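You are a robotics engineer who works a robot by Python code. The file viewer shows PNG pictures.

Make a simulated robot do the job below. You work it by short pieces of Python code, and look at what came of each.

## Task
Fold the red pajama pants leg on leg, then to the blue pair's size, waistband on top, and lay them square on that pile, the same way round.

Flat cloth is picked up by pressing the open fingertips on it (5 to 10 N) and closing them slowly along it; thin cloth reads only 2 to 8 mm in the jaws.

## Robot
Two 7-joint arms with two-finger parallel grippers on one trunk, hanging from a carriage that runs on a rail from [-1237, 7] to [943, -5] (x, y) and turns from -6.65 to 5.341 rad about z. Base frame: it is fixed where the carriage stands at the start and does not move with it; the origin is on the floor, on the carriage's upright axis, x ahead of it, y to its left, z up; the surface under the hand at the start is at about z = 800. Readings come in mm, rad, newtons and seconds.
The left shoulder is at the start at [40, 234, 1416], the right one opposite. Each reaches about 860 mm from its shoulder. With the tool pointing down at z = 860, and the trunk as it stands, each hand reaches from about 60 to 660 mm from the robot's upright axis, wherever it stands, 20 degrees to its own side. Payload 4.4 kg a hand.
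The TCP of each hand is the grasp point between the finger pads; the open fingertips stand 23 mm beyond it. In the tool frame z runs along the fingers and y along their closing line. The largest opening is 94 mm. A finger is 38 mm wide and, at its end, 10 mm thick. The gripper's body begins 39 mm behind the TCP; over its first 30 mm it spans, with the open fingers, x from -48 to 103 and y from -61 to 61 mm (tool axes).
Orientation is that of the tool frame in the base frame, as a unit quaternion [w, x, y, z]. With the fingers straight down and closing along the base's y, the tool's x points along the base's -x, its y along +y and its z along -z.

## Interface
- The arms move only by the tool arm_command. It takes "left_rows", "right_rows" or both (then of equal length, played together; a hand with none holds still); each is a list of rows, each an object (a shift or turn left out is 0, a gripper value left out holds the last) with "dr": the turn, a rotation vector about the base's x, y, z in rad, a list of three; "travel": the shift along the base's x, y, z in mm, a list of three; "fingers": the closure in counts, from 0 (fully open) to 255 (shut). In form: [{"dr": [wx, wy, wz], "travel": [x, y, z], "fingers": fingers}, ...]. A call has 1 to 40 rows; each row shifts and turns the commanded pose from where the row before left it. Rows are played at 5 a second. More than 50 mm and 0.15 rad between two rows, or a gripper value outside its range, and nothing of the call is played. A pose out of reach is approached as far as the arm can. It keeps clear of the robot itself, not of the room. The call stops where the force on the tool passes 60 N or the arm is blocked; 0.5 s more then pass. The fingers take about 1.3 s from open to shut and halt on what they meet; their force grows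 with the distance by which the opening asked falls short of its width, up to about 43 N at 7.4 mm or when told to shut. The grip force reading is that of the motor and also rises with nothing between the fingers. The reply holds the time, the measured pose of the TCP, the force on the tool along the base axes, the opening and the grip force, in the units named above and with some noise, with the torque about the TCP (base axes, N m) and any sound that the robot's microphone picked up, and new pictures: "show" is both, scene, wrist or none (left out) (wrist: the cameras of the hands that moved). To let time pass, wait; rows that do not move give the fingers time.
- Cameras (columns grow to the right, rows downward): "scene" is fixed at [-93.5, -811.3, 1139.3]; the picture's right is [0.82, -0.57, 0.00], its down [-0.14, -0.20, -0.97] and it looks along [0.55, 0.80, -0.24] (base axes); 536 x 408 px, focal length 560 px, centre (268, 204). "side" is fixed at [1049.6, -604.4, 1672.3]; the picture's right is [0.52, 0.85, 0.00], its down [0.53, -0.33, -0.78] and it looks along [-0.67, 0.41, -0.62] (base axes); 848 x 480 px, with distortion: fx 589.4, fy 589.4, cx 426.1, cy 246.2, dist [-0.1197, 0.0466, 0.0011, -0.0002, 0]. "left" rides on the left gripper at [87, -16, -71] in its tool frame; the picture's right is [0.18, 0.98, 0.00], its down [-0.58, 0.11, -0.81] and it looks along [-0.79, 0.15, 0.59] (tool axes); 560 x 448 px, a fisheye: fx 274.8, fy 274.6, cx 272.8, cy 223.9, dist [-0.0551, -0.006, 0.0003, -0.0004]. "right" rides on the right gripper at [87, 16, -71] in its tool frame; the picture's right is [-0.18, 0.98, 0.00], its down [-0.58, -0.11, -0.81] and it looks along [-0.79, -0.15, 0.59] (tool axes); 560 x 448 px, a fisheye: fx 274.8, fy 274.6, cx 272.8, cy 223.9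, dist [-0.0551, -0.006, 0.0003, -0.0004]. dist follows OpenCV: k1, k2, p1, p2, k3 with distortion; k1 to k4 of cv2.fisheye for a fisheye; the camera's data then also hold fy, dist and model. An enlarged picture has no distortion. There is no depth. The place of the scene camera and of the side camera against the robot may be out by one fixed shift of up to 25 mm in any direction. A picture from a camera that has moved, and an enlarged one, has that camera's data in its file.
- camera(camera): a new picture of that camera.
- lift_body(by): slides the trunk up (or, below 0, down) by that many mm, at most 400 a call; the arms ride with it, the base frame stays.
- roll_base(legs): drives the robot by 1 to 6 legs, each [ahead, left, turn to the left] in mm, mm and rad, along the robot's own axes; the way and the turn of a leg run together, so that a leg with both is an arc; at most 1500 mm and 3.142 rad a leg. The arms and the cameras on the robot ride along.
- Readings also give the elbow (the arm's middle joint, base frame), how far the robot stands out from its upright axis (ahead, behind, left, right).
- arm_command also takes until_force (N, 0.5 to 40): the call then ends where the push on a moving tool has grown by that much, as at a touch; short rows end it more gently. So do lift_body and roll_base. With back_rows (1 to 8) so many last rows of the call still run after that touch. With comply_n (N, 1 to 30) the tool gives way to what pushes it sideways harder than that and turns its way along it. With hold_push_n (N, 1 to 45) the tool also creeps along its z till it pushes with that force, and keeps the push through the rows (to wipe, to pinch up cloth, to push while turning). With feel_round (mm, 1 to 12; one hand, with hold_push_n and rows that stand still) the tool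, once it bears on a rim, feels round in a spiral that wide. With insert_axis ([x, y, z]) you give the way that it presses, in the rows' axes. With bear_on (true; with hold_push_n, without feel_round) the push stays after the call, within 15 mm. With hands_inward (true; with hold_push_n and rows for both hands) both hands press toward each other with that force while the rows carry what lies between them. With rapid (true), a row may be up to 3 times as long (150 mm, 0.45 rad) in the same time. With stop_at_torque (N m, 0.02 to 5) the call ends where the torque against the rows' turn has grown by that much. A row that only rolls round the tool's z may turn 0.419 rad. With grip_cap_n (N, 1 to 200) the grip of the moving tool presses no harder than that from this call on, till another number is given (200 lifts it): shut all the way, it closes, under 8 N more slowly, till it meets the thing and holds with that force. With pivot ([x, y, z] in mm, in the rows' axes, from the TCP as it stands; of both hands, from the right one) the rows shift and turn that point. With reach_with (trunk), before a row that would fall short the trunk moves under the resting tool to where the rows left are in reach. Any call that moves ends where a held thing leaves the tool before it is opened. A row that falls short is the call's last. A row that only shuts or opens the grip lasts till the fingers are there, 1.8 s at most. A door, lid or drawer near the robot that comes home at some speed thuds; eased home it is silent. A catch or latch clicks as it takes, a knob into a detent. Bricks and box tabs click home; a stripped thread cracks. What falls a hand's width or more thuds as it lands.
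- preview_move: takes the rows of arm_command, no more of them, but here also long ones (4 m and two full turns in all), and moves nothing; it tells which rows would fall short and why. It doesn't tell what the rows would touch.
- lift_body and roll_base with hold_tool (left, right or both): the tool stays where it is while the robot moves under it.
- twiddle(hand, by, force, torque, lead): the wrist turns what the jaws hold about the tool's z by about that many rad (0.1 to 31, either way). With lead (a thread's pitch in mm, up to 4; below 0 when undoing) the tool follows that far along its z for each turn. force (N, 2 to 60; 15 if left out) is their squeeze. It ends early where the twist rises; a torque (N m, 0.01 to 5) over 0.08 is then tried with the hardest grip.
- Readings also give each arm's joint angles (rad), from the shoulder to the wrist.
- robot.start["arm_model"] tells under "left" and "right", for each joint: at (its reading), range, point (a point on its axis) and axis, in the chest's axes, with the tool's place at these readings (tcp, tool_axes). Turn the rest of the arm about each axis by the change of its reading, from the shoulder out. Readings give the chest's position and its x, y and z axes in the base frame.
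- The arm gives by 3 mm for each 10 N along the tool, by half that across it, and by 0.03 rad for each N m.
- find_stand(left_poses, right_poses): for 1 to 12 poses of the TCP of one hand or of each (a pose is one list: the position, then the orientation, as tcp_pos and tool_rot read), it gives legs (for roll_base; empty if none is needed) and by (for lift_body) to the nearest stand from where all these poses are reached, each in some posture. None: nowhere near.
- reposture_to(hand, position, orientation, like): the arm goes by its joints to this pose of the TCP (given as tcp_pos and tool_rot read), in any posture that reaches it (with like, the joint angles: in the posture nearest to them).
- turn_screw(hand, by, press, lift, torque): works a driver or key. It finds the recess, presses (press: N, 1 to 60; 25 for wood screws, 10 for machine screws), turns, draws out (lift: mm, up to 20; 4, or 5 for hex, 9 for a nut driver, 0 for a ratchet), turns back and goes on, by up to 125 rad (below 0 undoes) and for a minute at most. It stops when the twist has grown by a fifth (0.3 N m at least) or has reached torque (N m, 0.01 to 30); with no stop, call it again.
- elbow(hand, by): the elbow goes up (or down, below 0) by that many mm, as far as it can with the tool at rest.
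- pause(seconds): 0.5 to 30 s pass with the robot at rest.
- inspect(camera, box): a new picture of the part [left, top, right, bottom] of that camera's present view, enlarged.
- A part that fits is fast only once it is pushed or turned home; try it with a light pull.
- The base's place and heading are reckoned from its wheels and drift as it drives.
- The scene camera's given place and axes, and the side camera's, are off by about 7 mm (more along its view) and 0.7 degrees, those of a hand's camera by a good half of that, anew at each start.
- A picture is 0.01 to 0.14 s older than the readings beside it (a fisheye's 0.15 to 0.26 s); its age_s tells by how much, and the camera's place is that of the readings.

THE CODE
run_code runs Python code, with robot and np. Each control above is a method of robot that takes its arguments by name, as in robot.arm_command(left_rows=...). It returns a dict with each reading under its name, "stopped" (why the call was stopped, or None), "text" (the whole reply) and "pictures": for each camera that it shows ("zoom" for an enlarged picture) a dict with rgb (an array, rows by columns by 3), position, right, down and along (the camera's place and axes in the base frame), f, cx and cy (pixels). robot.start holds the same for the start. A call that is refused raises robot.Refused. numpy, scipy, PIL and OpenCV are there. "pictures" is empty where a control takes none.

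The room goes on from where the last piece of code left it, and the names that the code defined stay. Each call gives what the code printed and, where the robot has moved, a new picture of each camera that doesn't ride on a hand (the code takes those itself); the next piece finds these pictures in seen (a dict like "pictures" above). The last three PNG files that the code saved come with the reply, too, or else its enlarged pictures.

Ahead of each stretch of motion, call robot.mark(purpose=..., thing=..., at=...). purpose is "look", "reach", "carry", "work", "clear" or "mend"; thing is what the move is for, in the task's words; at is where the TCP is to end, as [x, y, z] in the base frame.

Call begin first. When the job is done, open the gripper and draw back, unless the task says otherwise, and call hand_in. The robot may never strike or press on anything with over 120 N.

Request:
begin()

```text
The code runs in /workdir/runs/start0.
time: 0.0
left_tcp_pos: [498.5, -37.9, 1139.9]
left_tool_rot: [0.0, 0.0, 1.0, 0.001]
left_force: [0.0, 0.0, 0.0]
left_moment: [0.0, 0.0, 0.0]
left_finger_gap: 94.0
left_finger_force: 0.0
left_joint angles: [0.983, 0.106, -1.105, 1.548, 0.942, -1.885, 1.199]
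left_elbow: [360.0, 246.0, 1219.0]
right_tcp_pos: [382.2, -423.4, 1048.6]
right_tool_rot: [0.0, -0.001, 1.0, -0.001]
right_force: [0.0, 0.0, 0.0]
right_moment: [0.0, 0.0, 0.0]
right_finger_gap: 94.0
right_finger_force: 0.1
right_joint angles: [0.119, 1.114, -0.407, 1.969, 1.047, -1.517, 0.534]
right_elbow: [89.0, -565.0, 1244.0]
trunk travel left (down, up): [-553.0, 217.0]
robot x, y, heading: [0.2, -2.5, -0.003]
stands out: [550.0, 90.0, 320.0, 650.0]
chest position: [-0.0, -0.0, 1415.7]
chest axes: [[1.0, 0.0, 0.0], [0.0, 1.0, 0.0], [0.0, 0.0, 1.0]]
at 0 s; pictures: scene, side
```

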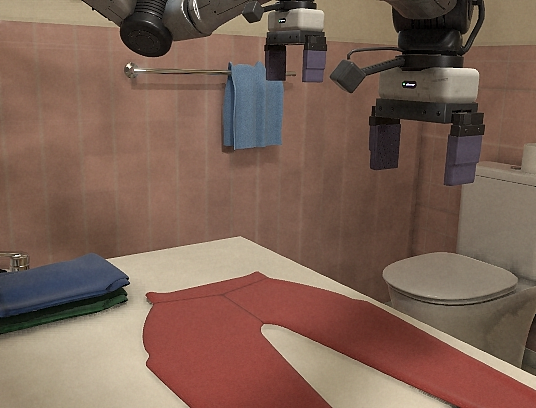

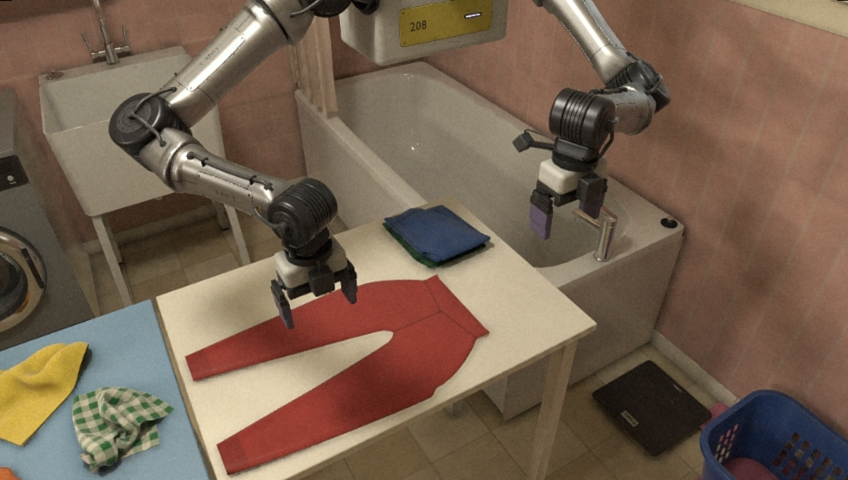

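```python
import numpy as np, cv2
from PIL import Image
print(robot.start.keys())
for k,v in robot.start['pictures'].items():
    print(k,{a:b for a,b in v.items() if a!='rgb'})
print(robot.start['arm_model'])
def save(p,name):
    Image.fromarray(p['rgb']).save(name)
P={}
for c in ['left','right']:
    r=robot.camera(camera=c); P[c]=r['pictures'][c]; save(P[c],c+'0.png'); print({a:b for a,b in P[c].items() if a!='rgb'})
r=robot.inspect(camera='side',box=[360,180,520,290]); P['z1']=r['pictures']['zoom']; save(P['z1'],'z1.png'); print({a:b for a,b in P['z1'].items() if a!='rgb'}, P['z1']['rgb'].shape)
```

```text
dict_keys(['stopped', 'text', 'time', 'left_tcp_pos', 'left_tool_rot', 'left_force', 'left_moment', 'left_finger_gap', 'left_finger_force', 'left_joint angles', 'left_elbow', 'right_tcp_pos', 'right_tool_rot', 'right_force', 'right_moment', 'right_finger_gap', 'right_finger_force', 'right_joint angles', 'right_elbow', 'trunk travel left (down, up)', 'robot x, y, heading', 'stands out', 'chest position', 'chest axes', 'pictures', 'arm_model'])
scene {'position': array([ -93.5, -811.3, 1139.3]), 'right': array([ 0.8226, -0.5686,  0.    ]), 'down': array([-0.1369, -0.1981, -0.9706]), 'along': array([ 0.5519,  0.7984, -0.2408]), 'f': 560.5, 'cx': 268.0, 'cy': 204.0, 'age_s': 0.108}
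right {'position': array([ 294.8, -408. , 1118.2]), 'right': array([ 0.1821,  0.9832, -0.0011]), 'down': array([ 0.5815, -0.1068,  0.8065]), 'along': array([ 0.7929, -0.1475, -0.5912]), 'f': 274.8, 'cx': 272.8, 'cy': 223.9, 'fy': 274.6, 'dist': array([-0.0551, -0.006 ,  0.0003, -0.0004]), 'model': 'fisheye', 'age_s': 0.228}
left {'position': array([ 411.8,  -54.5, 1211.9]), 'right': array([-1.855e-01,  9.826e-01,  5.000e-04]), 'down': array([0.5807, 0.1092, 0.8067]), 'along': array([ 0.7928,  0.1499, -0.5908]), 'f': 274.8, 'cx': 272.8, 'cy': 223.9, 'fy': 274.6, 'dist': array([-0.0551, -0.006 ,  0.0003, -0.0004]), 'model': 'fisheye', 'age_s': 0.182}
side {'position': array([1049.6, -604.4, 1672.3]), 'right': array([0.5201, 0.8541, 0.    ]), 'down': array([ 0.5337, -0.325 , -0.7807]), 'along': array([-0.6668,  0.4061, -0.6248]), 'f': 589.4, 'cx': 426.1, 'cy': 246.2, 'fy': 589.4, 'dist': array([-0.1197,  0.0466,  0.0011, -0.0002,  0.    ]), 'model': 'radial', 'age_s': 0.111}
{'left': {'at': [0.98279, 0.10664, -1.10567, 1.54828, 0.94283, -1.88461, 1.19852], 'range': [[-1.15192, 2.96706], [-0.40143, 2.56563], [-2.56563, 2.56563], [0.03491, 2.51327], [-2.86234, 2.86234], [-2.00713, 2.00713], [-3.00197, 3.00197]], 'point': [[40.0, 161.4, 0.0], [40.0, 234.3, 0.0], [133.0, 246.3, -61.9], [360.1, 246.4, -196.5], [421.8, 158.1, -181.9], [498.5, -38.1, -113.7], [498.5, -38.0, -168.7]], 'axis': [[0.0, -1.0, 0.0], [0.5547, 0.0, 0.8321], [-0.8273, -0.1064, 0.5516], [-0.4561, -0.446, -0.7701], [-0.3465, 0.8861, -0.308], [-0.9313, -0.3643, -0.0004], [-0.0001, -0.0009, 1.0]], 'slides': [False, False, False, False, False, False, False], 'tcp': [498.5, -37.9, -275.7], 'tool_axes': [[-1.0, -0.0006, -0.0001], [-0.0006, 1.0, 0.0009], [0.0001, 0.0009, -1.0]]}, 'right': {'at': [0.11903, 1.11422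, -0.40701, 1.96856, 1.0479, -1.51634, 0.5332], 'range': [[-1.15192, 2.96706], [-0.40143, 2.56563], [-2.56563, 2.56563], [0.03491, 2.51327], [-2.86234, 2.86234], [-2.00713, 2.00713], [-3.00197, 3.00197]], 'point': [[40.0, -161.4, 0.0], [40.0, -234.4, 0.0], [45.9, -335.2, -49.2], [89.4, -565.0, -171.6], [192.0, -535.8, -192.9], [382.2, -423.2, -205.1], [382.2, -423.3, -260.1]], 'axis': [[0.0, -1.0, 0.0], [-0.9929, 0.0, -0.1187], [0.0524, -0.8975, -0.4378], [0.2951, -0.4049, 0.8654], [0.8593, 0.5085, -0.0551], [0.5094, -0.8606, 0.0006], [-0.0003, -0.0009, -1.0]], 'slides': [False, False, False, False, False, False, False], 'tcp': [382.2, -423.4, -367.1], 'tool_axes': [[-1.0, -0.0012, 0.0003], [-0.0012, 1.0, -0.0009], [-0.0003, -0.0009, -1.0]]}}
{'position': array([ 411.8,  -54.5, 1211.9]), 'right': array([-1.855e-01,  9.826e-01,  5.000e-04]), 'down': array([0.5807, 0.1092, 0.8067]), 'along': array([ 0.7928,  0.1499, -0.5908]), 'f': 274.8, 'cx': 272.8, 'cy': 223.9, 'fy': 274.6, 'dist': array([-0.0551, -0.006 ,  0.0003, -0.0004]), 'model': 'fisheye', 'age_s': 0.182}
{'position': array([ 294.8, -408. , 1118.2]), 'right': array([ 0.1821,  0.9832, -0.0011]), 'down': array([ 0.5815, -0.1068,  0.8065]), 'along': array([ 0.7929, -0.1475, -0.5912]), 'f': 274.8, 'cx': 272.8, 'cy': 223.9, 'fy': 274.6, 'dist': array([-0.0551, -0.006 ,  0.0003, -0.0004]), 'model': 'fisheye', 'age_s': 0.228}
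{'position': array([1049.6, -604.4, 1672.3]), 'right': array([0.5201, 0.8541, 0.    ]), 'down': array([ 0.5337, -0.325 , -0.7807]), 'along': array([-0.6668,  0.4061, -0.6248]), 'f': 2568.6, 'cx': 362.8, 'cy': 290.0, 'age_s': 0.111} (482, 848, 3)
at 0 s; pictures: left0.png, right0.png, z1.png
```

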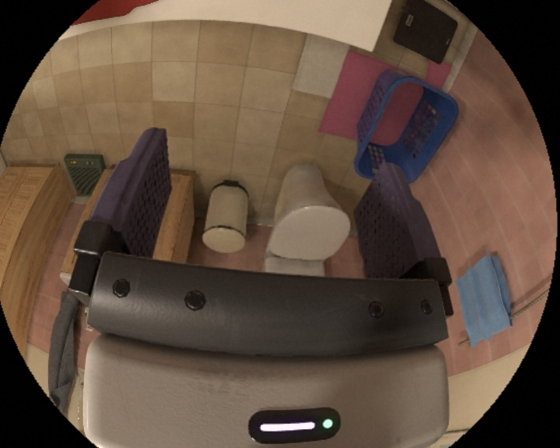

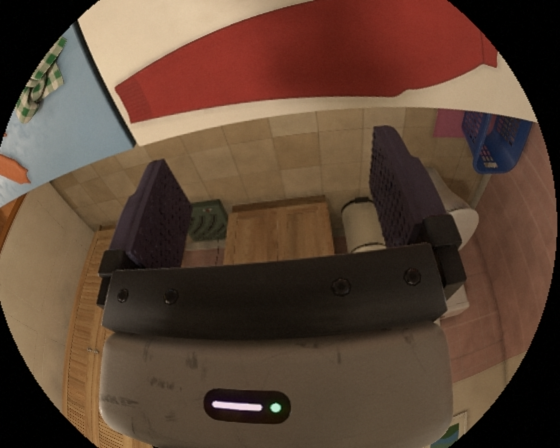

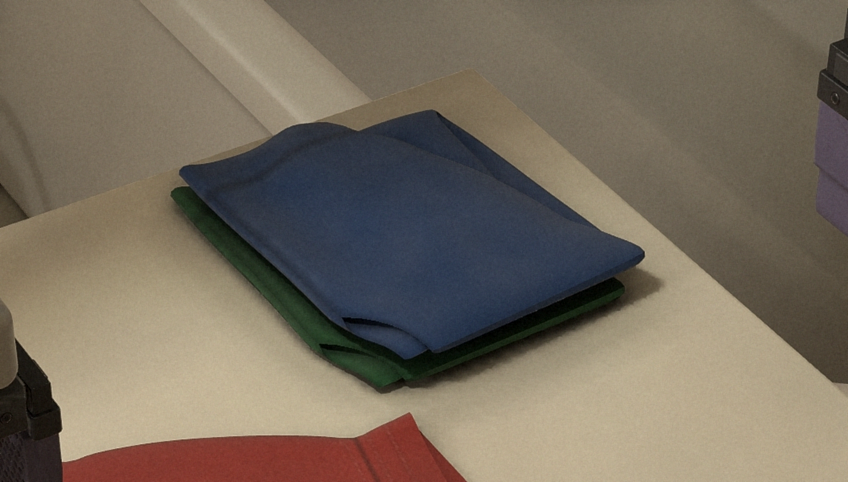

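```python
def ray(p,u,v):
    fx=p['f']; fy=p.get('fy',fx)
    K=np.array([[fx,0,p['cx']],[0,fy,p['cy']],[0,0,1.]])
    pt=np.array([[[u,v]]],float)
    m=p.get('model')
    if m=='fisheye': x,y=cv2.fisheye.undistortPoints(pt,K,np.array(p['dist'],float)).ravel()
    elif m=='radial': x,y=cv2.undistortPoints(pt,K,np.array(p['dist'],float)).ravel()
    else: x,y=(u-p['cx'])/fx,(v-p['cy'])/fy
    d=p['right']*x+p['down']*y+p['along']
    return np.array(p['position'],float), d/np.linalg.norm(d)
def onz(p,u,v,z=800):
    o,d=ray(p,u,v); return o+d*(z-o[2])/d[2]
def proj(p,X):
    X=np.atleast_2d(np.array(X,float))-p['position']
    c=np.stack([X@p['right'],X@p['down'],X@p['along']],1)
    fx=p['f']; fy=p.get('fy',fx); m=p.get('model')
    if m=='fisheye':
        r=np.hypot(c[:,0],c[:,1]); th=np.arctan2(r,c[:,2]); k=p['dist']
        td=th*(1+k[0]*th**2+k[1]*th**4+k[2]*th**6+k[3]*th**8)
        s=td/np.maximum(r,1e-9); x=c[:,0]*s; y=c[:,1]*s
    else:
        x=c[:,0]/c[:,2]; y=c[:,1]/c[:,2]
        if m=='radial':
            k1,k2,p1,p2,k3=p['dist']; r2=x*x+y*y; g=1+k1*r2+k2*r2**2+k3*r2**3
            x,y=x*g+2*p1*x*y+p2*(r2+2*x*x), y*g+p1*(r2+2*y*y)+2*p2*x*y
    return np.stack([fx*x+p['cx'],fy*y+p['cy']],1)
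def tri(obs):
    A=np.zeros((3,3)); b=np.zeros(3); rs=[ray(*o) for o in obs]
    for o,d in rs:
        M=np.eye(3)-np.outer(d,d); A+=M; b+=M@o
    X=np.linalg.solve(A,b)
    return X,[float(np.linalg.norm(np.cross(X-o,d))) for o,d in rs]
def ortho(p,z,x0,x1,y0,y1,s=1.0,grid=50,name=None):
    # picture: columns = +y to the right, rows = +x downward  (seen from above)
    ys=np.arange(y0,y1,1/s); xs=np.arange(x0,x1,1/s)
    Y,X=np.meshgrid(ys,xs)
    uv=proj(p,np.stack([X.ravel(),Y.ravel(),np.full(X.size,z)],1)).astype(np.float32)
    im=cv2.remap(p['rgb'],uv[:,0].reshape(X.shape),uv[:,1].reshape(X.shape),cv2.INTER_CUBIC)
    im=np.ascontiguousarray(im)
    if grid:
        ov=im.copy()
        for x in range(int(np.ceil(x0/grid))*grid,x1,grid):
            cv2.line(ov,(0,int((x-x0)*s)),(im.shape[1],int((x-x0)*s)),(255,255,255),1)
        for y in range(int(np.ceil(y0/grid))*grid,y1,grid):
            cv2.line(ov,(int((y-y0)*s),0),(int((y-y0)*s),im.shape[0]),(255,255,255),1)
        im=cv2.addWeighted(ov,0.3,im,0.7,0)
        for x in range(int(np.ceil(x0/grid))*grid,x1,grid):
            cv2.putText(im,str(x),(2,int((x-x0)*s)-2),0,0.4,(0,255,255),1)
        for y in range(int(np.ceil(y0/grid))*grid,y1,grid):
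            cv2.putText(im,str(y),(int((y-y0)*s)+2,12),0,0.4,(0,255,255),1)
    if name: Image.fromarray(im).save(name)
    return im
r=robot.camera(camera='side'); P['side']=r['pictures']['side']
r=robot.camera(camera='scene'); P['scene']=r['pictures']['scene']
ortho(P['side'],800,-100,550,-800,200,1.2,name='o_side.png')
ortho(P['scene'],800,-100,550,-800,200,1.2,name='o_scene.png')
r=robot.inspect(camera='scene',box=[0,235,150,350]); P['z2']=r['pictures']['zoom']; save(P['z2'],'z2.png')
```

```text
at 0 s; pictures: o_side.png, o_scene.png, z2.png
```

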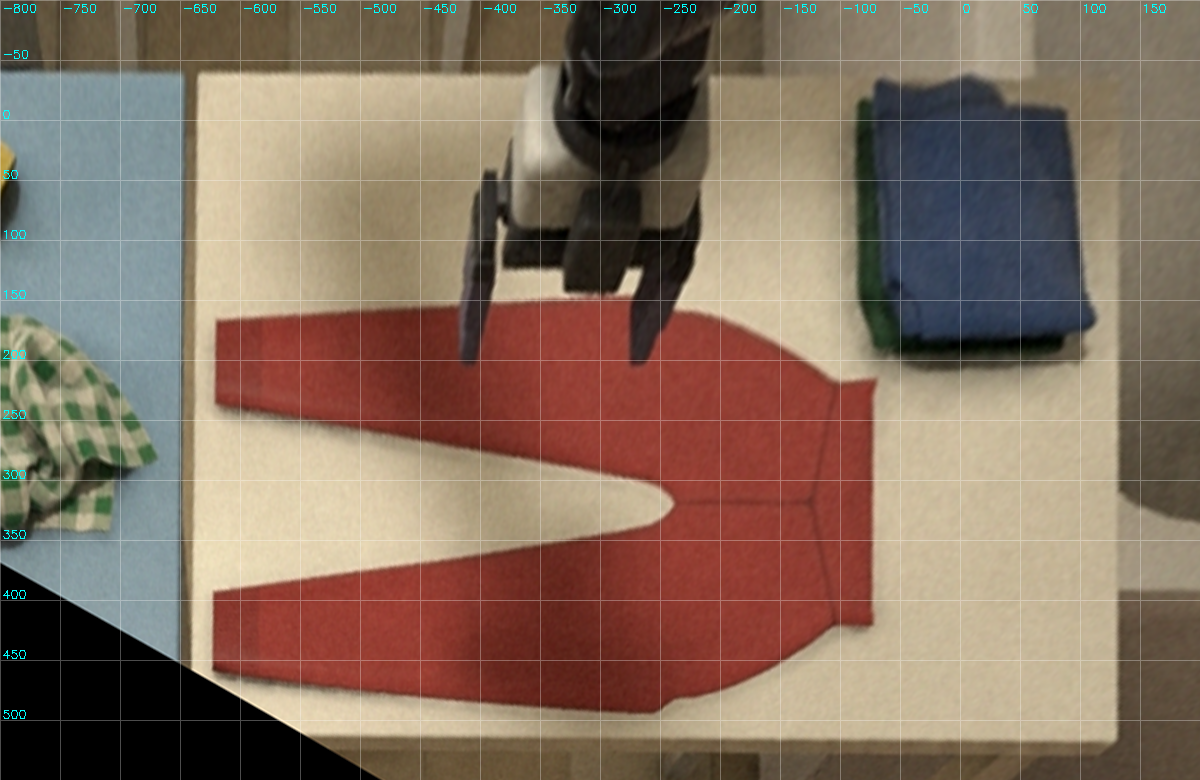

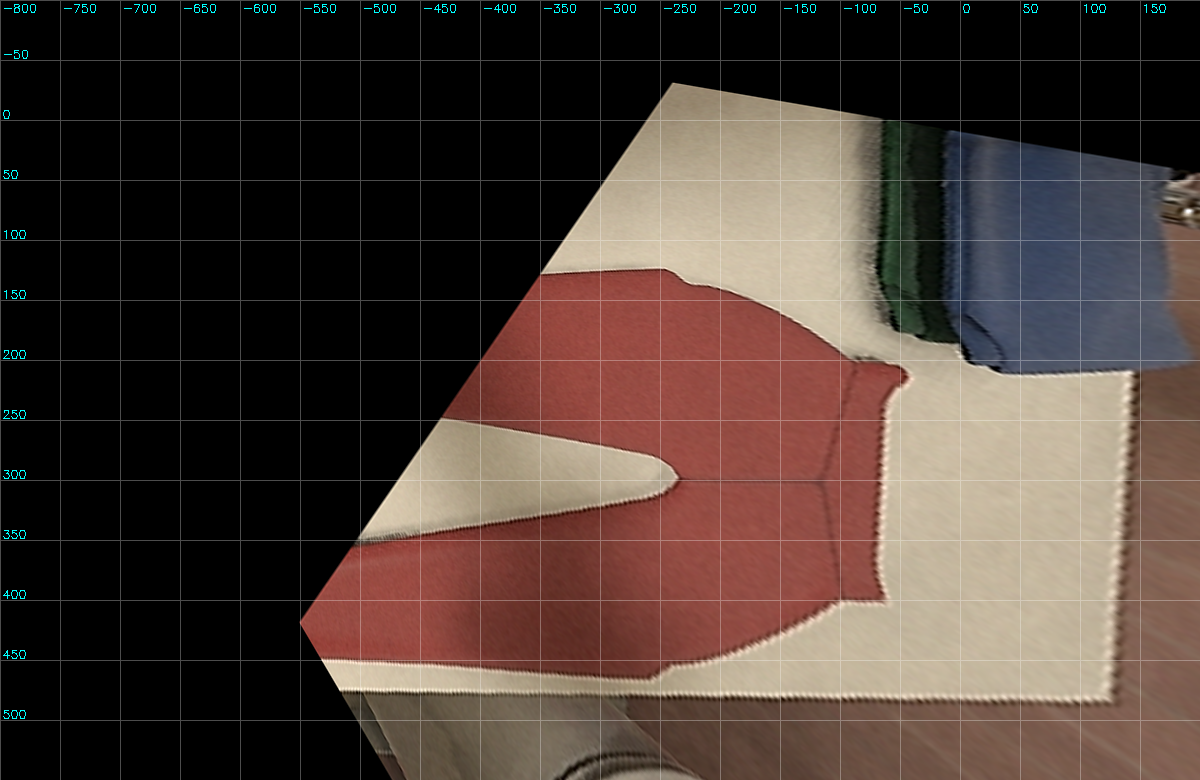

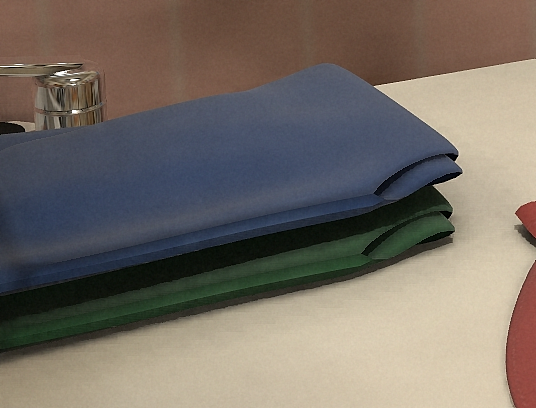

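```python
ortho(P['right'],800,200,600,-800,200,1.2,name='o_right.png')
ortho(P['left'],800,200,600,-800,200,1.2,name='o_left.png')
r=robot.inspect(camera='side',box=[375,195,500,275]); P['z3']=r['pictures']['zoom']; save(P['z3'],'z3.png')
```

```text
at 0 s; pictures: o_right.png, o_left.png, z3.png
```

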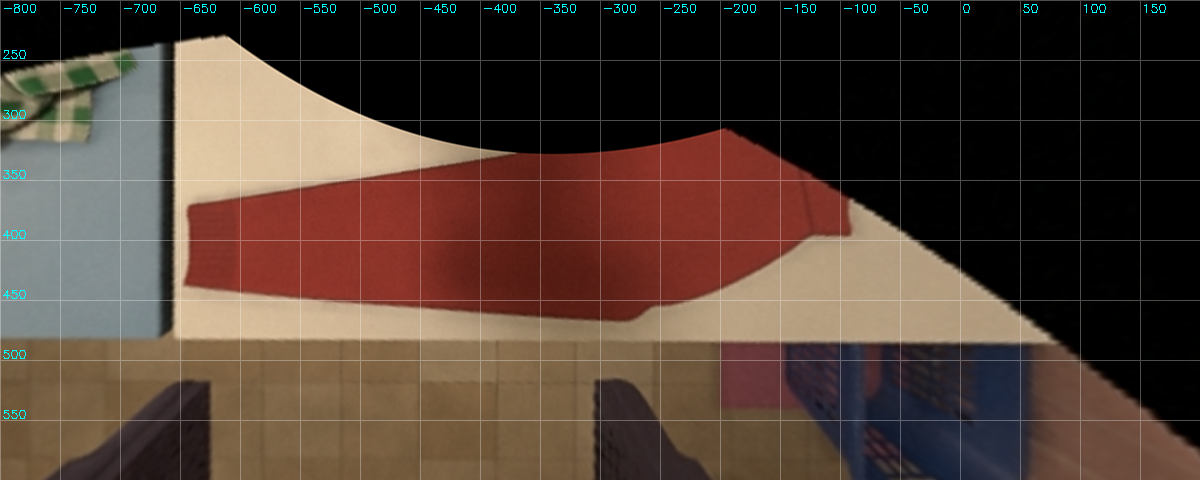

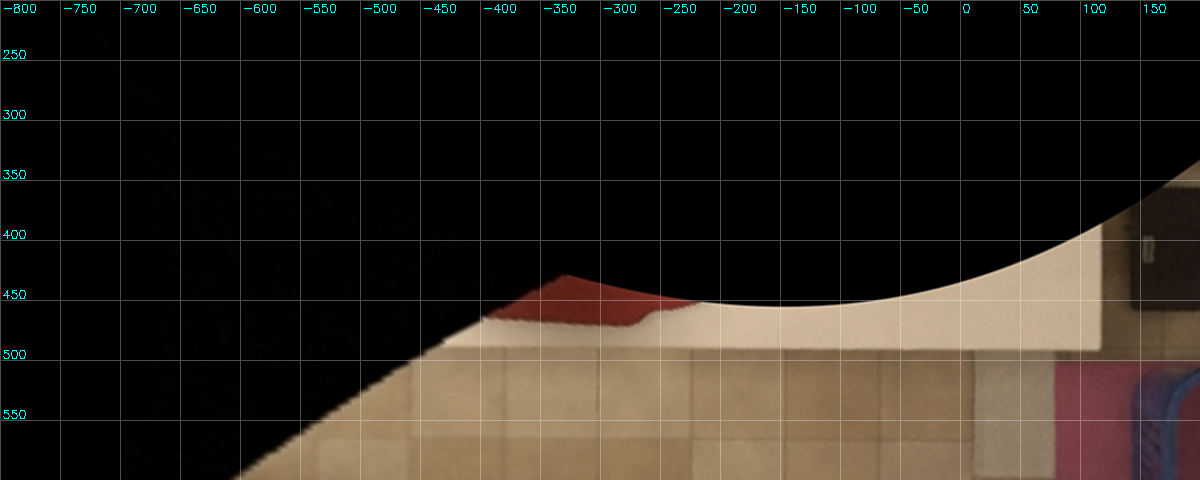

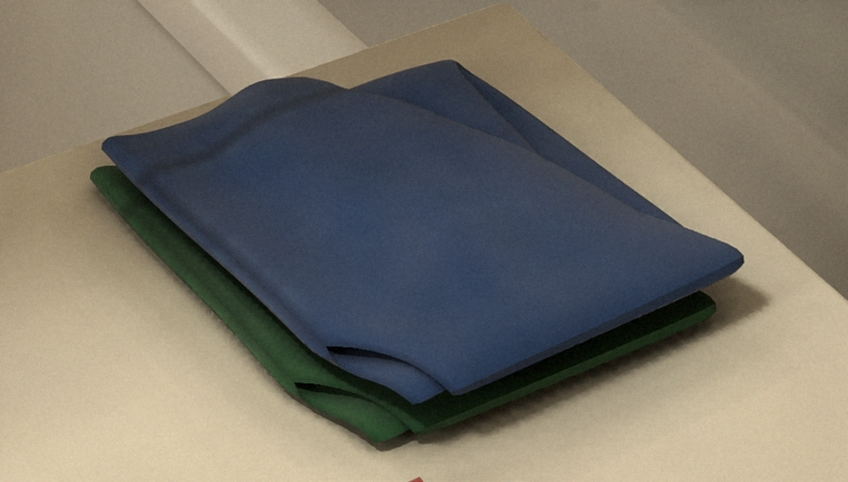

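```python
r=robot.inspect(camera='scene',box=[130,255,290,375]); P['z4']=r['pictures']['zoom']; save(P['z4'],'z4.png')
r=robot.inspect(camera='side',box=[170,335,330,480]); P['z5']=r['pictures']['zoom']; save(P['z5'],'z5.png')
r=robot.inspect(camera='side',box=[350,260,520,410]); P['z6']=r['pictures']['zoom']; save(P['z6'],'z6.png')
```

```text
at 0 s; pictures: z4.png, z5.png, z6.png
```

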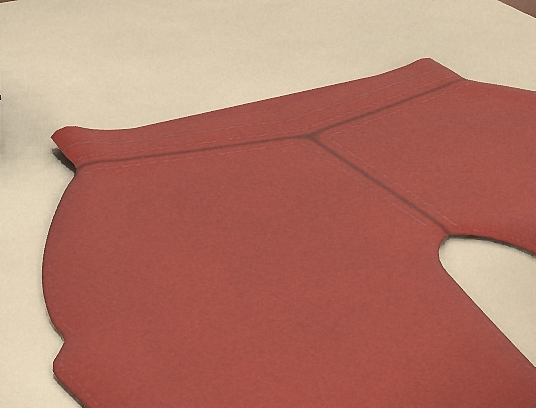

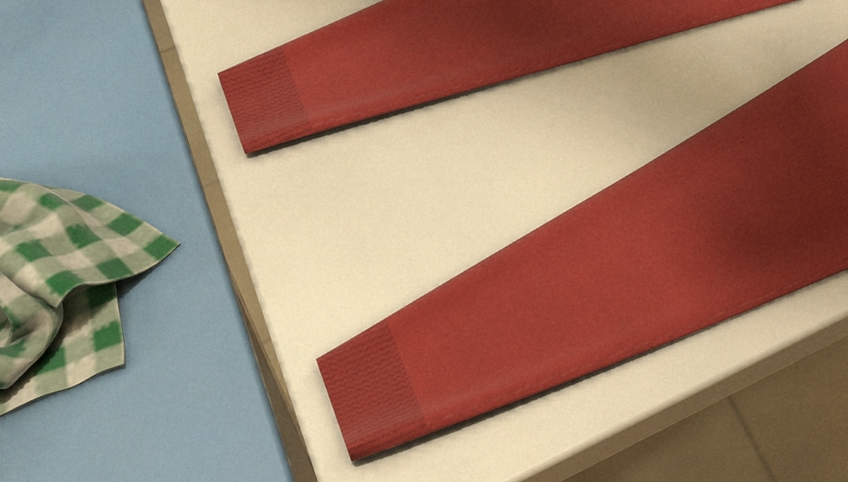

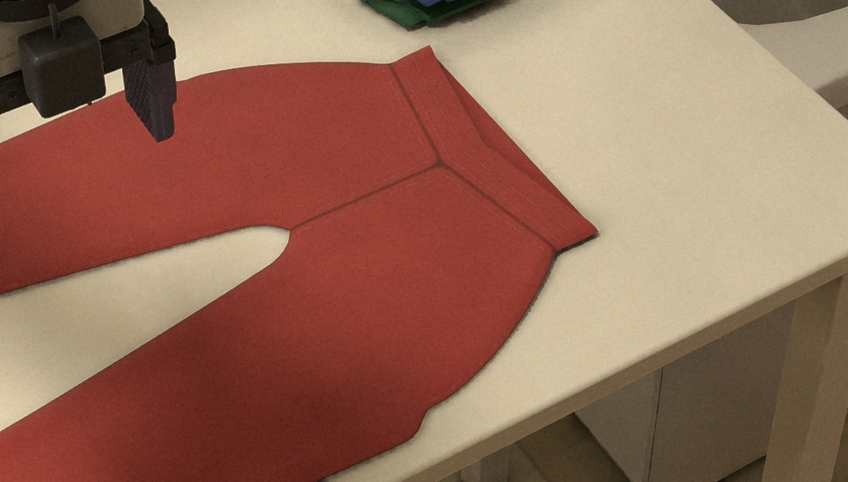

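```python
from scipy.spatial.transform import Rotation as Rot, Slerp
R0=Rot.from_matrix(np.diag([-1.,1,-1]))
def ori(yaw,tx=0,ty=0):
    return Rot.from_rotvec(np.radians([tx,ty,0]))*Rot.from_rotvec([0,0,np.radians(yaw)])*R0
def q2R(q): return Rot.from_quat([q[1],q[2],q[3],q[0]])
def R2q(R):
    q=R.as_quat(); return [float(q[3]),float(q[0]),float(q[1]),float(q[2])]
S=dict(robot.start)
def upd(r):
    for k,v in r.items():
        if k not in('pictures',): S[k]=v
    return r
def cur(h): return np.array(S[h+'_tcp_pos'],float), q2R(S[h+'_tool_rot'])
def cnt(gap): return int(round(np.clip(255*(1-gap/94.),0,255)))
def rows_from(poses,start):
    p0,r0=start; rows=[]
    for p,r,g in poses:
        row={'travel':[float(a) for a in (np.array(p)-p0)],'dr':[float(a) for a in (r*r0.inv()).as_rotvec()]}
        if g is not None: row['fingers']=cnt(g)
        rows.append(row); p0=np.array(p,float); r0=r
    return rows
def ease(n,a=0.25):
    t=(np.arange(n)+0.5)/n; v=np.minimum(1,np.minimum(t,1-t)/a); v=0.25+0.75*v
    return np.cumsum(v)/v.sum()
def bez(pts,s):
    pts=[np.array(p,float) for p in pts]
    while len(pts)>1: pts=[a*(1-s)+b*s for a,b in zip(pts[:-1],pts[1:])]
    return pts[0]
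def path(start,ctrl,R1,n,g=None,rfrac=(0,1)):
    p0,r0=start; sl=Slerp([0,1],Rot.concatenate([r0,R1])); out=[]
    for s in ease(n):
        u=float(np.clip((s-rfrac[0])/(rfrac[1]-rfrac[0]),0,1))
        out.append((bez([p0]+list(ctrl),s),sl(u),g))
    return out
def brief(r):
    for k in ['stopped','time','left_tcp_pos','left_tool_rot','left_force','left_finger_gap','left_finger_force','right_tcp_pos','right_tool_rot','right_force','right_finger_gap','right_finger_force','chest position','robot x, y, heading']:
        if k in r: print(k,r[k])
def pose(p,R): return [float(a) for a in p]+R2q(R)
L=[pose([410,-215,823],ori(-90)),pose([294,-215,920],ori(-90)),pose([190,-215,835],ori(-90,0,-30))]
Rr=[pose([410,-610,823],ori(90)),pose([294,-610,920],ori(90)),pose([190,-610,835],ori(90,0,-30))]
r=robot.find_stand(left_poses=L,right_poses=Rr); print(r['text'])
def prev(L,Rr):
    kw={}
    if L: kw['left_rows']=rows_from([(np.array(p[:3]),q2R(p[3:]),None) for p in L],cur('left'))
    if Rr: kw['right_rows']=rows_from([(np.array(p[:3]),q2R(p[3:]),None) for p in Rr],cur('right'))
    r=robot.preview_move(**kw); print(r['text'])
prev(L,Rr)
```

```text
legs: [[68.7, -0.4, 0.0], [0.0, 0.0, -0.262]]
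by: -200.0
left hand would fall short: row 1, 2, 3 (row 1: the arm would meet the robot's body; short by 62.0 mm and 0.262 rad; no clear posture reaches the last pose from here; it does with the tool turned by [-0.454, 0.0, -0.262] rad about the base axes; with reach_with the robot looks for a place from which the rows are in reach)
at 0 s; pictures: scene, side
```

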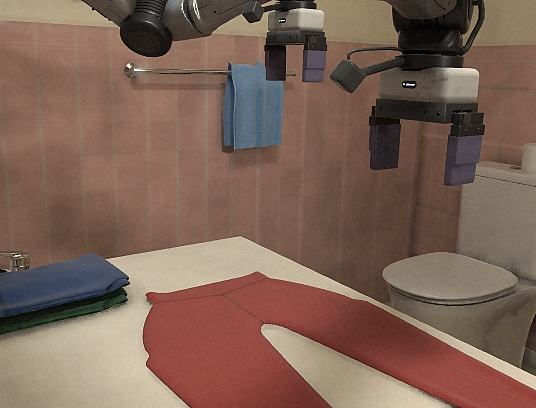

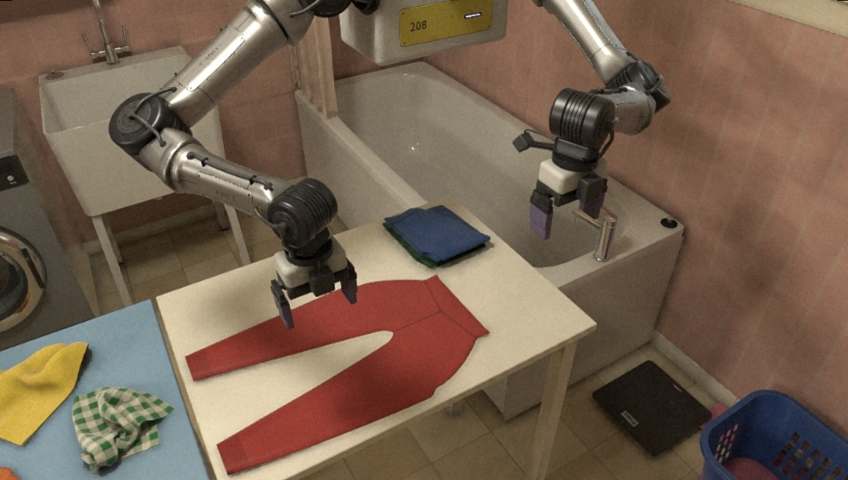

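```python
from scipy.optimize import least_squares
AM=robot.start['arm_model']
def fk(h,q):
    m=AM[h]; R=np.eye(3); t=np.zeros(3); pts=[]
    for i in range(7):
        a=np.array(m['axis'][i]); a=a/np.linalg.norm(a); p=np.array(m['point'][i])
        pts.append(R@p+t)
        Ri=Rot.from_rotvec(a*(q[i]-m['at'][i])).as_matrix()
        t=R@(p-Ri@p)+t; R=R@Ri
    return R@np.array(m['tcp'])+t, R@np.array(m['tool_axes']).T, pts
def ik(h,p,Rt,stand,q0=None):
    x,hd,z=stand; Rc=Rot.from_rotvec([0,0,hd]).as_matrix()
    pc=Rc.T@(np.array(p,float)-[x,0,z]); Rr_=Rc.T@Rt.as_matrix()
    rg=np.array(AM[h]['range']); mid=rg.mean(1); half=(rg[:,1]-rg[:,0])/2
    q0=np.array(AM[h]['at'] if q0 is None else q0)
    def f(q):
        P_,R_,_=fk(h,q)
        return np.r_[(P_-pc),300*Rot.from_matrix(R_@Rr_.T).as_rotvec(),2*((q-mid)/half)**3]
    s=least_squares(f,np.clip(q0,rg[:,0]+1e-3,rg[:,1]-1e-3),bounds=(rg[:,0],rg[:,1]),max_nfev=60)
    P_,R_,pts=fk(h,s.x)
    return s.x, np.linalg.norm(s.fun[:6]), np.min(np.minimum(s.x-rg[:,0],rg[:,1]-s.x)), pts
Ls=[([410,-215,823],ori(-90)),([190,-215,835],ori(-90,0,-30)),([240,-120,823],ori(0)),([240,-450,850],ori(0,30,0))]
Rs=[([410,-610,823],ori(90)),([190,-610,835],ori(90,0,-30)),([185,-615,823],ori(0)),([185,-300,840],ori(0,-30,0)),([215,-440,823],ori(0))]
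for st in [(0,-0.5,1266),(0,-0.7,1266),(60,-0.5,1266),(0,-0.6,1216),(-60,-0.6,1216),(60,-0.8,1266)]:
    print(st)
    for h,ps in (('left',Ls),('right',Rs)):
        for p,Rt in ps:
            q,e,m,pts=ik(h,p,Rt,st); print('  ',h,p,np.round(q,2),round(e,1),round(m,2),'elbow',np.round(pts[3]),'wrist',np.round(pts[5]))
```

```text
(0, -0.5, 1266)
   left [410, -215, 823] [ 1.03  0.27 -1.64  1.5   1.05 -1.34  0.24] 0.0 0.67 elbow [ 356.  304. -192.] wrist [ 463.    8. -281.]
   left [190, -215, 835] [ 0.99 -0.16 -2.03  1.75  0.67 -1.83  1.03] 0.0 0.18 elbow [ 339.  148. -211.] wrist [ 199. -136. -291.]
   left [240, -120, 823] [ 0.78  0.35 -1.67  2.02  0.74 -1.58  2.21] 0.0 0.43 elbow [ 291.  335. -261.] wrist [ 268.   10. -281.]
   left [240, -450, 850] [ 1.01 -0.4  -1.57  0.87  1.14 -1.76  1.82] 105.0 0.0 elbow [ 321.   59. -178.] wrist [ 427. -243. -245.]
   right [410, -610, 823] [ 1.06  0.46 -1.3   0.67  1.25 -1.24 -1.86] 0.0 0.64 elbow [ 348. -372. -165.] wrist [ 652. -339. -281.]
   right [190, -610, 835] [ 0.45  1.23 -1.02  1.67  1.22 -0.57 -1.67] 0.0 0.84 elbow [ 120. -578. -129.] wrist [ 388. -483. -291.]
   right [185, -615, 823] [ 0.74  1.09 -1.23  1.54  1.21 -1.15 -0.04] 0.0 0.85 elbow [ 181. -554. -139.] wrist [ 457. -451. -281.]
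   right [185, -300, 840] [-0.28 -0.07 -0.37  2.16 -0.69 -1.76 -0.36] 0.0 0.24 elbow [ -35. -197. -366.] wrist [ 267. -103. -286.]
   right [215, -440, 823] [ 0.75  0.96 -1.36  1.9   0.97 -1.28  0.48] 0.0 0.61 elbow [ 207. -524. -171.] wrist [ 400. -283. -281.]
(0, -0.7, 1266)
   left [410, -215, 823] [ 1.    0.5  -1.61  1.67  1.03 -1.33  0.38] 0.0 0.68 elbow [ 328.  387. -187.] wrist [ 452.  100. -281.]
   left [190, -215, 835] [ 1.1  -0.08 -2.1   1.84  0.81 -1.79  1.27] 0.0 0.22 elbow [ 364.  179. -182.] wrist [ 222.  -94. -291.]
   left [240, -120, 823] [ 0.65  0.51 -1.56  2.13  0.66 -1.62  2.29] 0.0 0.38 elbow [ 248.  389. -272.] wrist [ 261.   63. -281.]
   left [240, -450, 850] [ 1.06 -0.4  -1.57  0.64  1.23 -1.75  1.8 ] 50.5 0.0 elbow [ 330.   59. -163.] wrist [ 497. -206. -257.]
   right [410, -610, 823] [ 1.16  0.04 -1.4   0.18  1.34 -1.16 -2.12] 19.1 0.15 elbow [ 386. -218. -147.] wrist [ 686. -203. -274.]
   right [190, -610, 835] [ 0.69  0.97 -1.12  1.53  1.23 -0.74 -1.81] 0.0 0.98 elbow [ 200. -526. -174.] wrist [ 476. -396. -291.]
   right [185, -615, 823] [ 0.93  0.82 -1.36  1.37  1.19 -1.23 -0.14] 0.0 0.78 elbow [ 266. -488. -161.] wrist [ 538. -351. -281.]
   right [185, -300, 840] [-0.18 -0.08 -0.52  2.05 -0.68 -1.76 -0.4 ] 0.0 0.25 elbow [  -0. -189. -371.] wrist [ 283.  -48. -286.]
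   right [215, -440, 823] [ 0.93  0.73 -1.52  1.76  1.02 -1.3   0.39] 0.0 0.71 elbow [ 282. -460. -178.] wrist [ 448. -198. -281.]
(60, -0.5, 1266)
   left [410, -215, 823] [ 1.01  0.23 -1.69  1.61  1.01 -1.37  0.4 ] 0.0 0.63 elbow [ 353.  291. -200.] wrist [ 410.  -21. -281.]
   left [190, -215, 835] [ 0.89 -0.25 -2.03  1.72  0.64 -1.92  1.07] 0.0 0.08 elbow [ 308.  114. -235.] wrist [ 146. -165. -291.]
   left [240, -120, 823] [ 0.69  0.27 -1.7   2.06  0.65 -1.67  2.3 ] 0.0 0.34 elbow [ 272.  303. -288.] wrist [ 215.  -19. -281.]
   left [240, -450, 850] [ 0.95 -0.4  -1.57  0.98  1.12 -1.77  1.94] 116.1 0.0 elbow [ 310.   59. -194.] wrist [ 384. -255. -247.]
   right [410, -610, 823] [ 1.    0.68 -1.35  1.03  1.26 -1.22 -1.71] 0.0 0.78 elbow [ 306. -446. -161.] wrist [ 600. -368. -281.]
   right [190, -610, 835] [ 0.32  1.36 -1.02  1.75  1.27 -0.43 -1.69] 0.0 0.77 elbow [  88. -595.  -93.] wrist [ 335. -512. -291.]
   right [185, -615, 823] [ 0.57  1.22 -1.12  1.65  1.2  -1.1  -0.05] 0.0 0.86 elbow [ 135. -576. -123.] wrist [ 405. -480. -281.]
   right [185, -300, 840] [-0.43  0.01 -0.36  2.29 -0.66 -1.73 -0.33] 0.0 0.23 elbow [ -91. -228. -352.] wrist [ 215. -132. -286.]
   right [215, -440, 823] [ 0.57  1.08 -1.25  2.03  0.9  -1.26  0.48] 0.0 0.48 elbow [ 157. -551. -164.] wrist [ 347. -312. -281.]
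(0, -0.6, 1216)
   left [410, -215, 823] [ 1.15  0.41 -1.68  1.69  1.14 -1.36  0.38] 0.0 0.65 elbow [ 363.  355. -149.] wrist [ 460.   54. -231.]
   left [190, -215, 835] [ 1.24 -0.17 -2.09  1.91  0.94 -1.78  1.27] 0.0 0.23 elbow [ 380.  142. -132.] wrist [ 211. -116. -241.]
   left [240, -120, 823] [ 0.9   0.42 -1.7   2.19  0.84 -1.61  2.39] 0.0 0.32 elbow [ 315.  360. -223.] wrist [ 266.   36. -231.]
   left [240, -450, 850] [ 1.12 -0.4  -1.57  0.81  1.28 -1.82  1.86] 67.8 0.0 elbow [ 339.   59. -144.] wrist [ 469. -235. -207.]
   right [410, -610, 823] [ 1.16  0.35 -1.36  0.64  1.29 -1.31 -1.88] 0.0 0.61 elbow [ 375. -333. -137.] wrist [ 683. -272. -231.]
   right [190, -610, 835] [ 0.61  1.16 -1.03  1.72  1.24 -0.75 -1.69] 0.0 0.8 elbow [ 153. -568. -132.] wrist [ 434. -442. -241.]
   right [185, -615, 823] [ 0.93  1.02 -1.31  1.56  1.24 -1.27 -0.05] 0.0 0.73 elbow [ 221. -538. -126.] wrist [ 500. -403. -231.]
   right [185, -300, 840] [ 1.35  0.39 -2.18  2.22  0.87 -1.7   1.44] 0.0 0.29 elbow [ 383. -352.  -97.] wrist [ 276.  -76. -236.]
   right [215, -440, 823] [ 1.    0.9  -1.53  1.94  1.08 -1.33  0.5 ] 0.0 0.58 elbow [ 259. -507. -138.] wrist [ 426. -242. -231.]
(-60, -0.6, 1216)
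   left [410, -215, 823] [ 1.15  0.44 -1.63  1.56  1.19 -1.34  0.2 ] 0.0 0.67 elbow [ 361.  366. -145.] wrist [ 509.   88. -231.]
   left [190, -215, 835] [ 1.29 -0.05 -2.08  1.92  0.9  -1.71  1.17] 0.0 0.3 elbow [ 394.  190. -117.] wrist [ 261.  -82. -241.]
   left [240, -120, 823] [ 0.96  0.53 -1.67  2.13  0.91 -1.53  2.25] 0.0 0.38 elbow [ 316.  396. -198.] wrist [ 315.   70. -231.]
   left [240, -450, 850] [ 1.16 -0.4  -1.57  0.67  1.27 -1.8   1.71] 61.7 0.0 elbow [ 345.   59. -133.] wrist [ 512. -212. -206.]
   right [410, -610, 823] [ 1.23  0.09 -1.42  0.18  1.38 -1.23 -2.07] 24.1 0.15 elbow [ 396. -237. -120.] wrist [ 706. -238. -224.]
   right [190, -610, 835] [ 0.73  1.02 -1.08  1.6   1.21 -0.81 -1.68] 0.0 0.91 elbow [ 198. -539. -153.] wrist [ 484. -408. -241.]
   right [185, -615, 823] [ 1.04  0.88 -1.4   1.41  1.28 -1.28 -0.06] 0.0 0.73 elbow [ 269. -503. -128.] wrist [ 549. -369. -231.]
   right [185, -300, 840] [ 1.37  0.32 -2.12  2.06  0.94 -1.65  1.32] 0.0 0.35 elbow [ 394. -326.  -88.] wrist [ 326.  -42. -236.]
   right [215, -440, 823] [ 1.08  0.75 -1.56  1.77  1.14 -1.32  0.47] 0.0 0.68 elbow [ 299. -468. -139.] wrist [ 475. -208. -231.]
(60, -0.8, 1266)
   left [410, -215, 823] [ 0.96  0.55 -1.64  1.84  0.95 -1.36  0.61] 0.0 0.65 elbow [ 313.  405. -194.] wrist [ 398.  101. -281.]
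   left [190, -215, 835] [ 1.08 -0.16 -2.12  1.83  0.9  -1.82  1.45] 0.0 0.19 elbow [ 354.  147. -187.] wrist [ 188. -115. -291.]
   left [240, -120, 823] [ 0.48  0.46 -1.5   2.19  0.52 -1.74  2.39] 0.0 0.27 elbow [ 203.  371. -309.] wrist [ 211.   45. -281.]
   left [240, -450, 850] [ 1.04 -0.4  -1.57  0.66  1.27 -1.76  1.92] 34.3 0.0 elbow [ 327.   59. -168.] wrist [ 488. -209. -263.]
   right [410, -610, 823] [ 1.12  0.02 -1.23  0.25  1.14 -1.21 -2.15] 0.5 0.21 elbow [ 382. -213. -154.] wrist [ 681. -174. -281.]
   right [190, -610, 835] [ 0.69  0.97 -1.14  1.56  1.28 -0.74 -1.91] 0.0 0.96 elbow [ 199. -527. -173.] wrist [ 472. -390. -291.]
   right [185, -615, 823] [ 0.93  0.83 -1.37  1.42  1.18 -1.23 -0.19] 0.0 0.78 elbow [ 264. -490. -161.] wrist [ 528. -339. -281.]
   right [185, -300, 840] [-0.28 -0.03 -0.54  2.15 -0.67 -1.7  -0.47] 0.0 0.3 elbow [ -38. -207. -366.] wrist [ 244.  -63. -286.]
   right [215, -440, 823] [ 0.85  0.75 -1.46  1.83  0.96 -1.35  0.32] 0.0 0.66 elbow [ 265. -467. -191.] wrist [ 424. -195. -281.]
at 0 s; pictures: none, as the robot has not moved
```

```python
robot.mark(purpose='reach',thing='far leg of the red pajama pants',at=[410,-610,860])
r=upd(robot.roll_base(legs=[[0,0,-0.52]],hold_tool='both')); print(r['text'])
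r=upd(robot.lift_body(by=-130)); print(r['text'])
prev(L,Rr)
```

```text
time: 4.8
left_tcp_pos: [498.9, -35.4, 1140.0]
left_tool_rot: [0.001, -0.003, 1.0, -0.001]
left_force: [-0.1, -0.2, -1.1]
left_moment: [-0.15, 0.06, 0.07]
left_finger_gap: 94.0
left_finger_force: 0.1
left_joint angles: [0.721, 0.7, -0.808, 2.021, 1.044, -1.922, 1.499]
left_elbow: [448.0, 273.0, 1204.0]
right_tcp_pos: [384.2, -421.1, 1048.2]
right_tool_rot: [-0.001, -0.003, 1.0, -0.002]
right_force: [-0.9, -1.0, -1.9]
right_moment: [0.08, -0.37, -0.12]
right_finger_gap: 94.0
right_finger_force: 0.0
right_joint angles: [0.726, 0.45, -0.836, 1.546, 0.806, -1.763, 0.211]
right_elbow: [63.0, -469.0, 1170.0]
trunk travel left (down, up): [-553.0, 217.0]
robot x, y, heading: [-2.7, -1.9, -0.514]
stands out: [600.0, 90.0, 540.0, 460.0]
chest position: [0.1, 0.2, 1416.2]
chest axes: [[0.8699, -0.4932, 0.0], [0.4932, 0.8699, 0.0002], [-0.0001, -0.0002, 1.0]]
time: 6.9
left_tcp_pos: [499.1, -35.7, 1011.2]
left_tool_rot: [0.001, -0.003, 1.0, -0.002]
left_force: [-0.7, -0.1, -0.5]
left_moment: [-0.04, -0.21, 0.05]
left_finger_gap: 94.0
left_finger_force: 0.1
left_joint angles: [0.721, 0.698, -0.805, 2.023, 1.044, -1.925, 1.499]
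left_elbow: [448.0, 272.0, 1074.0]
right_tcp_pos: [384.4, -421.4, 918.8]
right_tool_rot: [-0.001, -0.003, 1.0, -0.002]
right_force: [-0.2, -0.7, -1.6]
right_moment: [0.16, -0.14, -0.01]
right_finger_gap: 94.0
right_finger_force: 0.0
right_joint angles: [0.726, 0.45, -0.834, 1.548, 0.806, -1.765, 0.213]
right_elbow: [64.0, -469.0, 1040.0]
trunk travel left (down, up): [-423.0, 347.0]
robot x, y, heading: [-2.7, -1.9, -0.514]
stands out: [600.0, 90.0, 540.0, 460.0]
chest position: [0.2, -0.1, 1286.0]
chest axes: [[0.8698, -0.4933, 0.0002], [0.4933, 0.8698, 0.0], [-0.0002, 0.0001, 1.0]]
every row is in reach
at 7 s; pictures: scene, side
```

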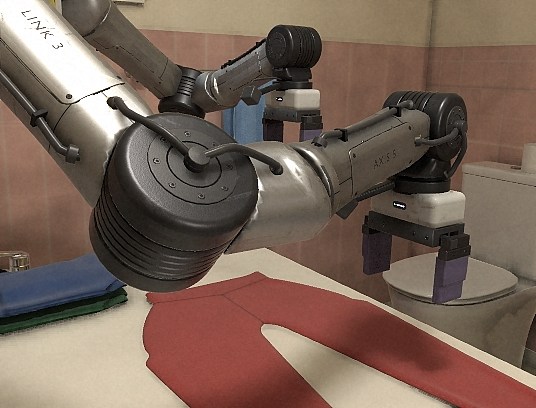

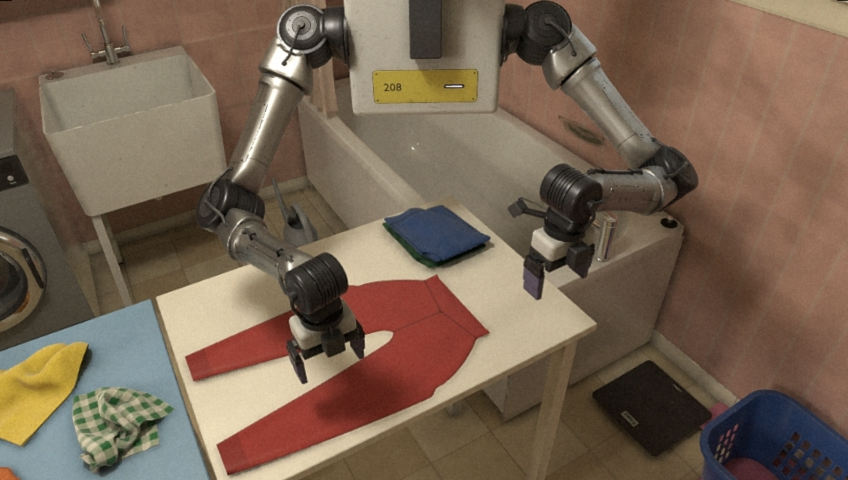

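```python
def go(Lp=None,Rp=None,**kw):
    a={}
    if Lp: a['left_rows']=rows_from(Lp,cur('left'))
    if Rp: a['right_rows']=rows_from(Rp,cur('right'))
    r=upd(robot.arm_command(**a,**kw)); return r
robot.mark(purpose='reach',thing='far leg of the red pajama pants',at=[411,-612,823])
Lp=path(cur('left'),[[425,-205,980],[416,-215,870]],ori(-90),14,52)
Rp=path(cur('right'),[[408,-600,925],[411,-612,870]],ori(90),14,52)
r=go(Lp,Rp,show='wrist'); brief(r)
PL=r['pictures']['left']; PR=r['pictures']['right']
Image.fromarray(np.hstack([PL['rgb'],PR['rgb']])).save('w.png')
ortho(PL,802,100,550,-700,-50,1.5,name='oL.png'); ortho(PR,802,100,550,-700,-50,1.5,name='oR.png')
```

```text
stopped None
time 10.2
left_tcp_pos [415.4, -214.6, 869.1]
left_tool_rot [-0.001, 0.707, 0.707, 0.002]
left_force [-0.3, -0.5, 2.6]
left_finger_gap 52.1
left_finger_force 0.0
right_tcp_pos [410.4, -612.1, 869.7]
right_tool_rot [0.0, -0.706, 0.708, -0.001]
right_force [1.2, -2.2, -6.1]
right_finger_gap 51.8
right_finger_force 0.0
chest position [-0.0, 0.1, 1286.2]
robot x, y, heading [-2.7, -1.9, -0.514]
at 10 s; pictures: scene, side, w.png, oL.png, oR.png
```

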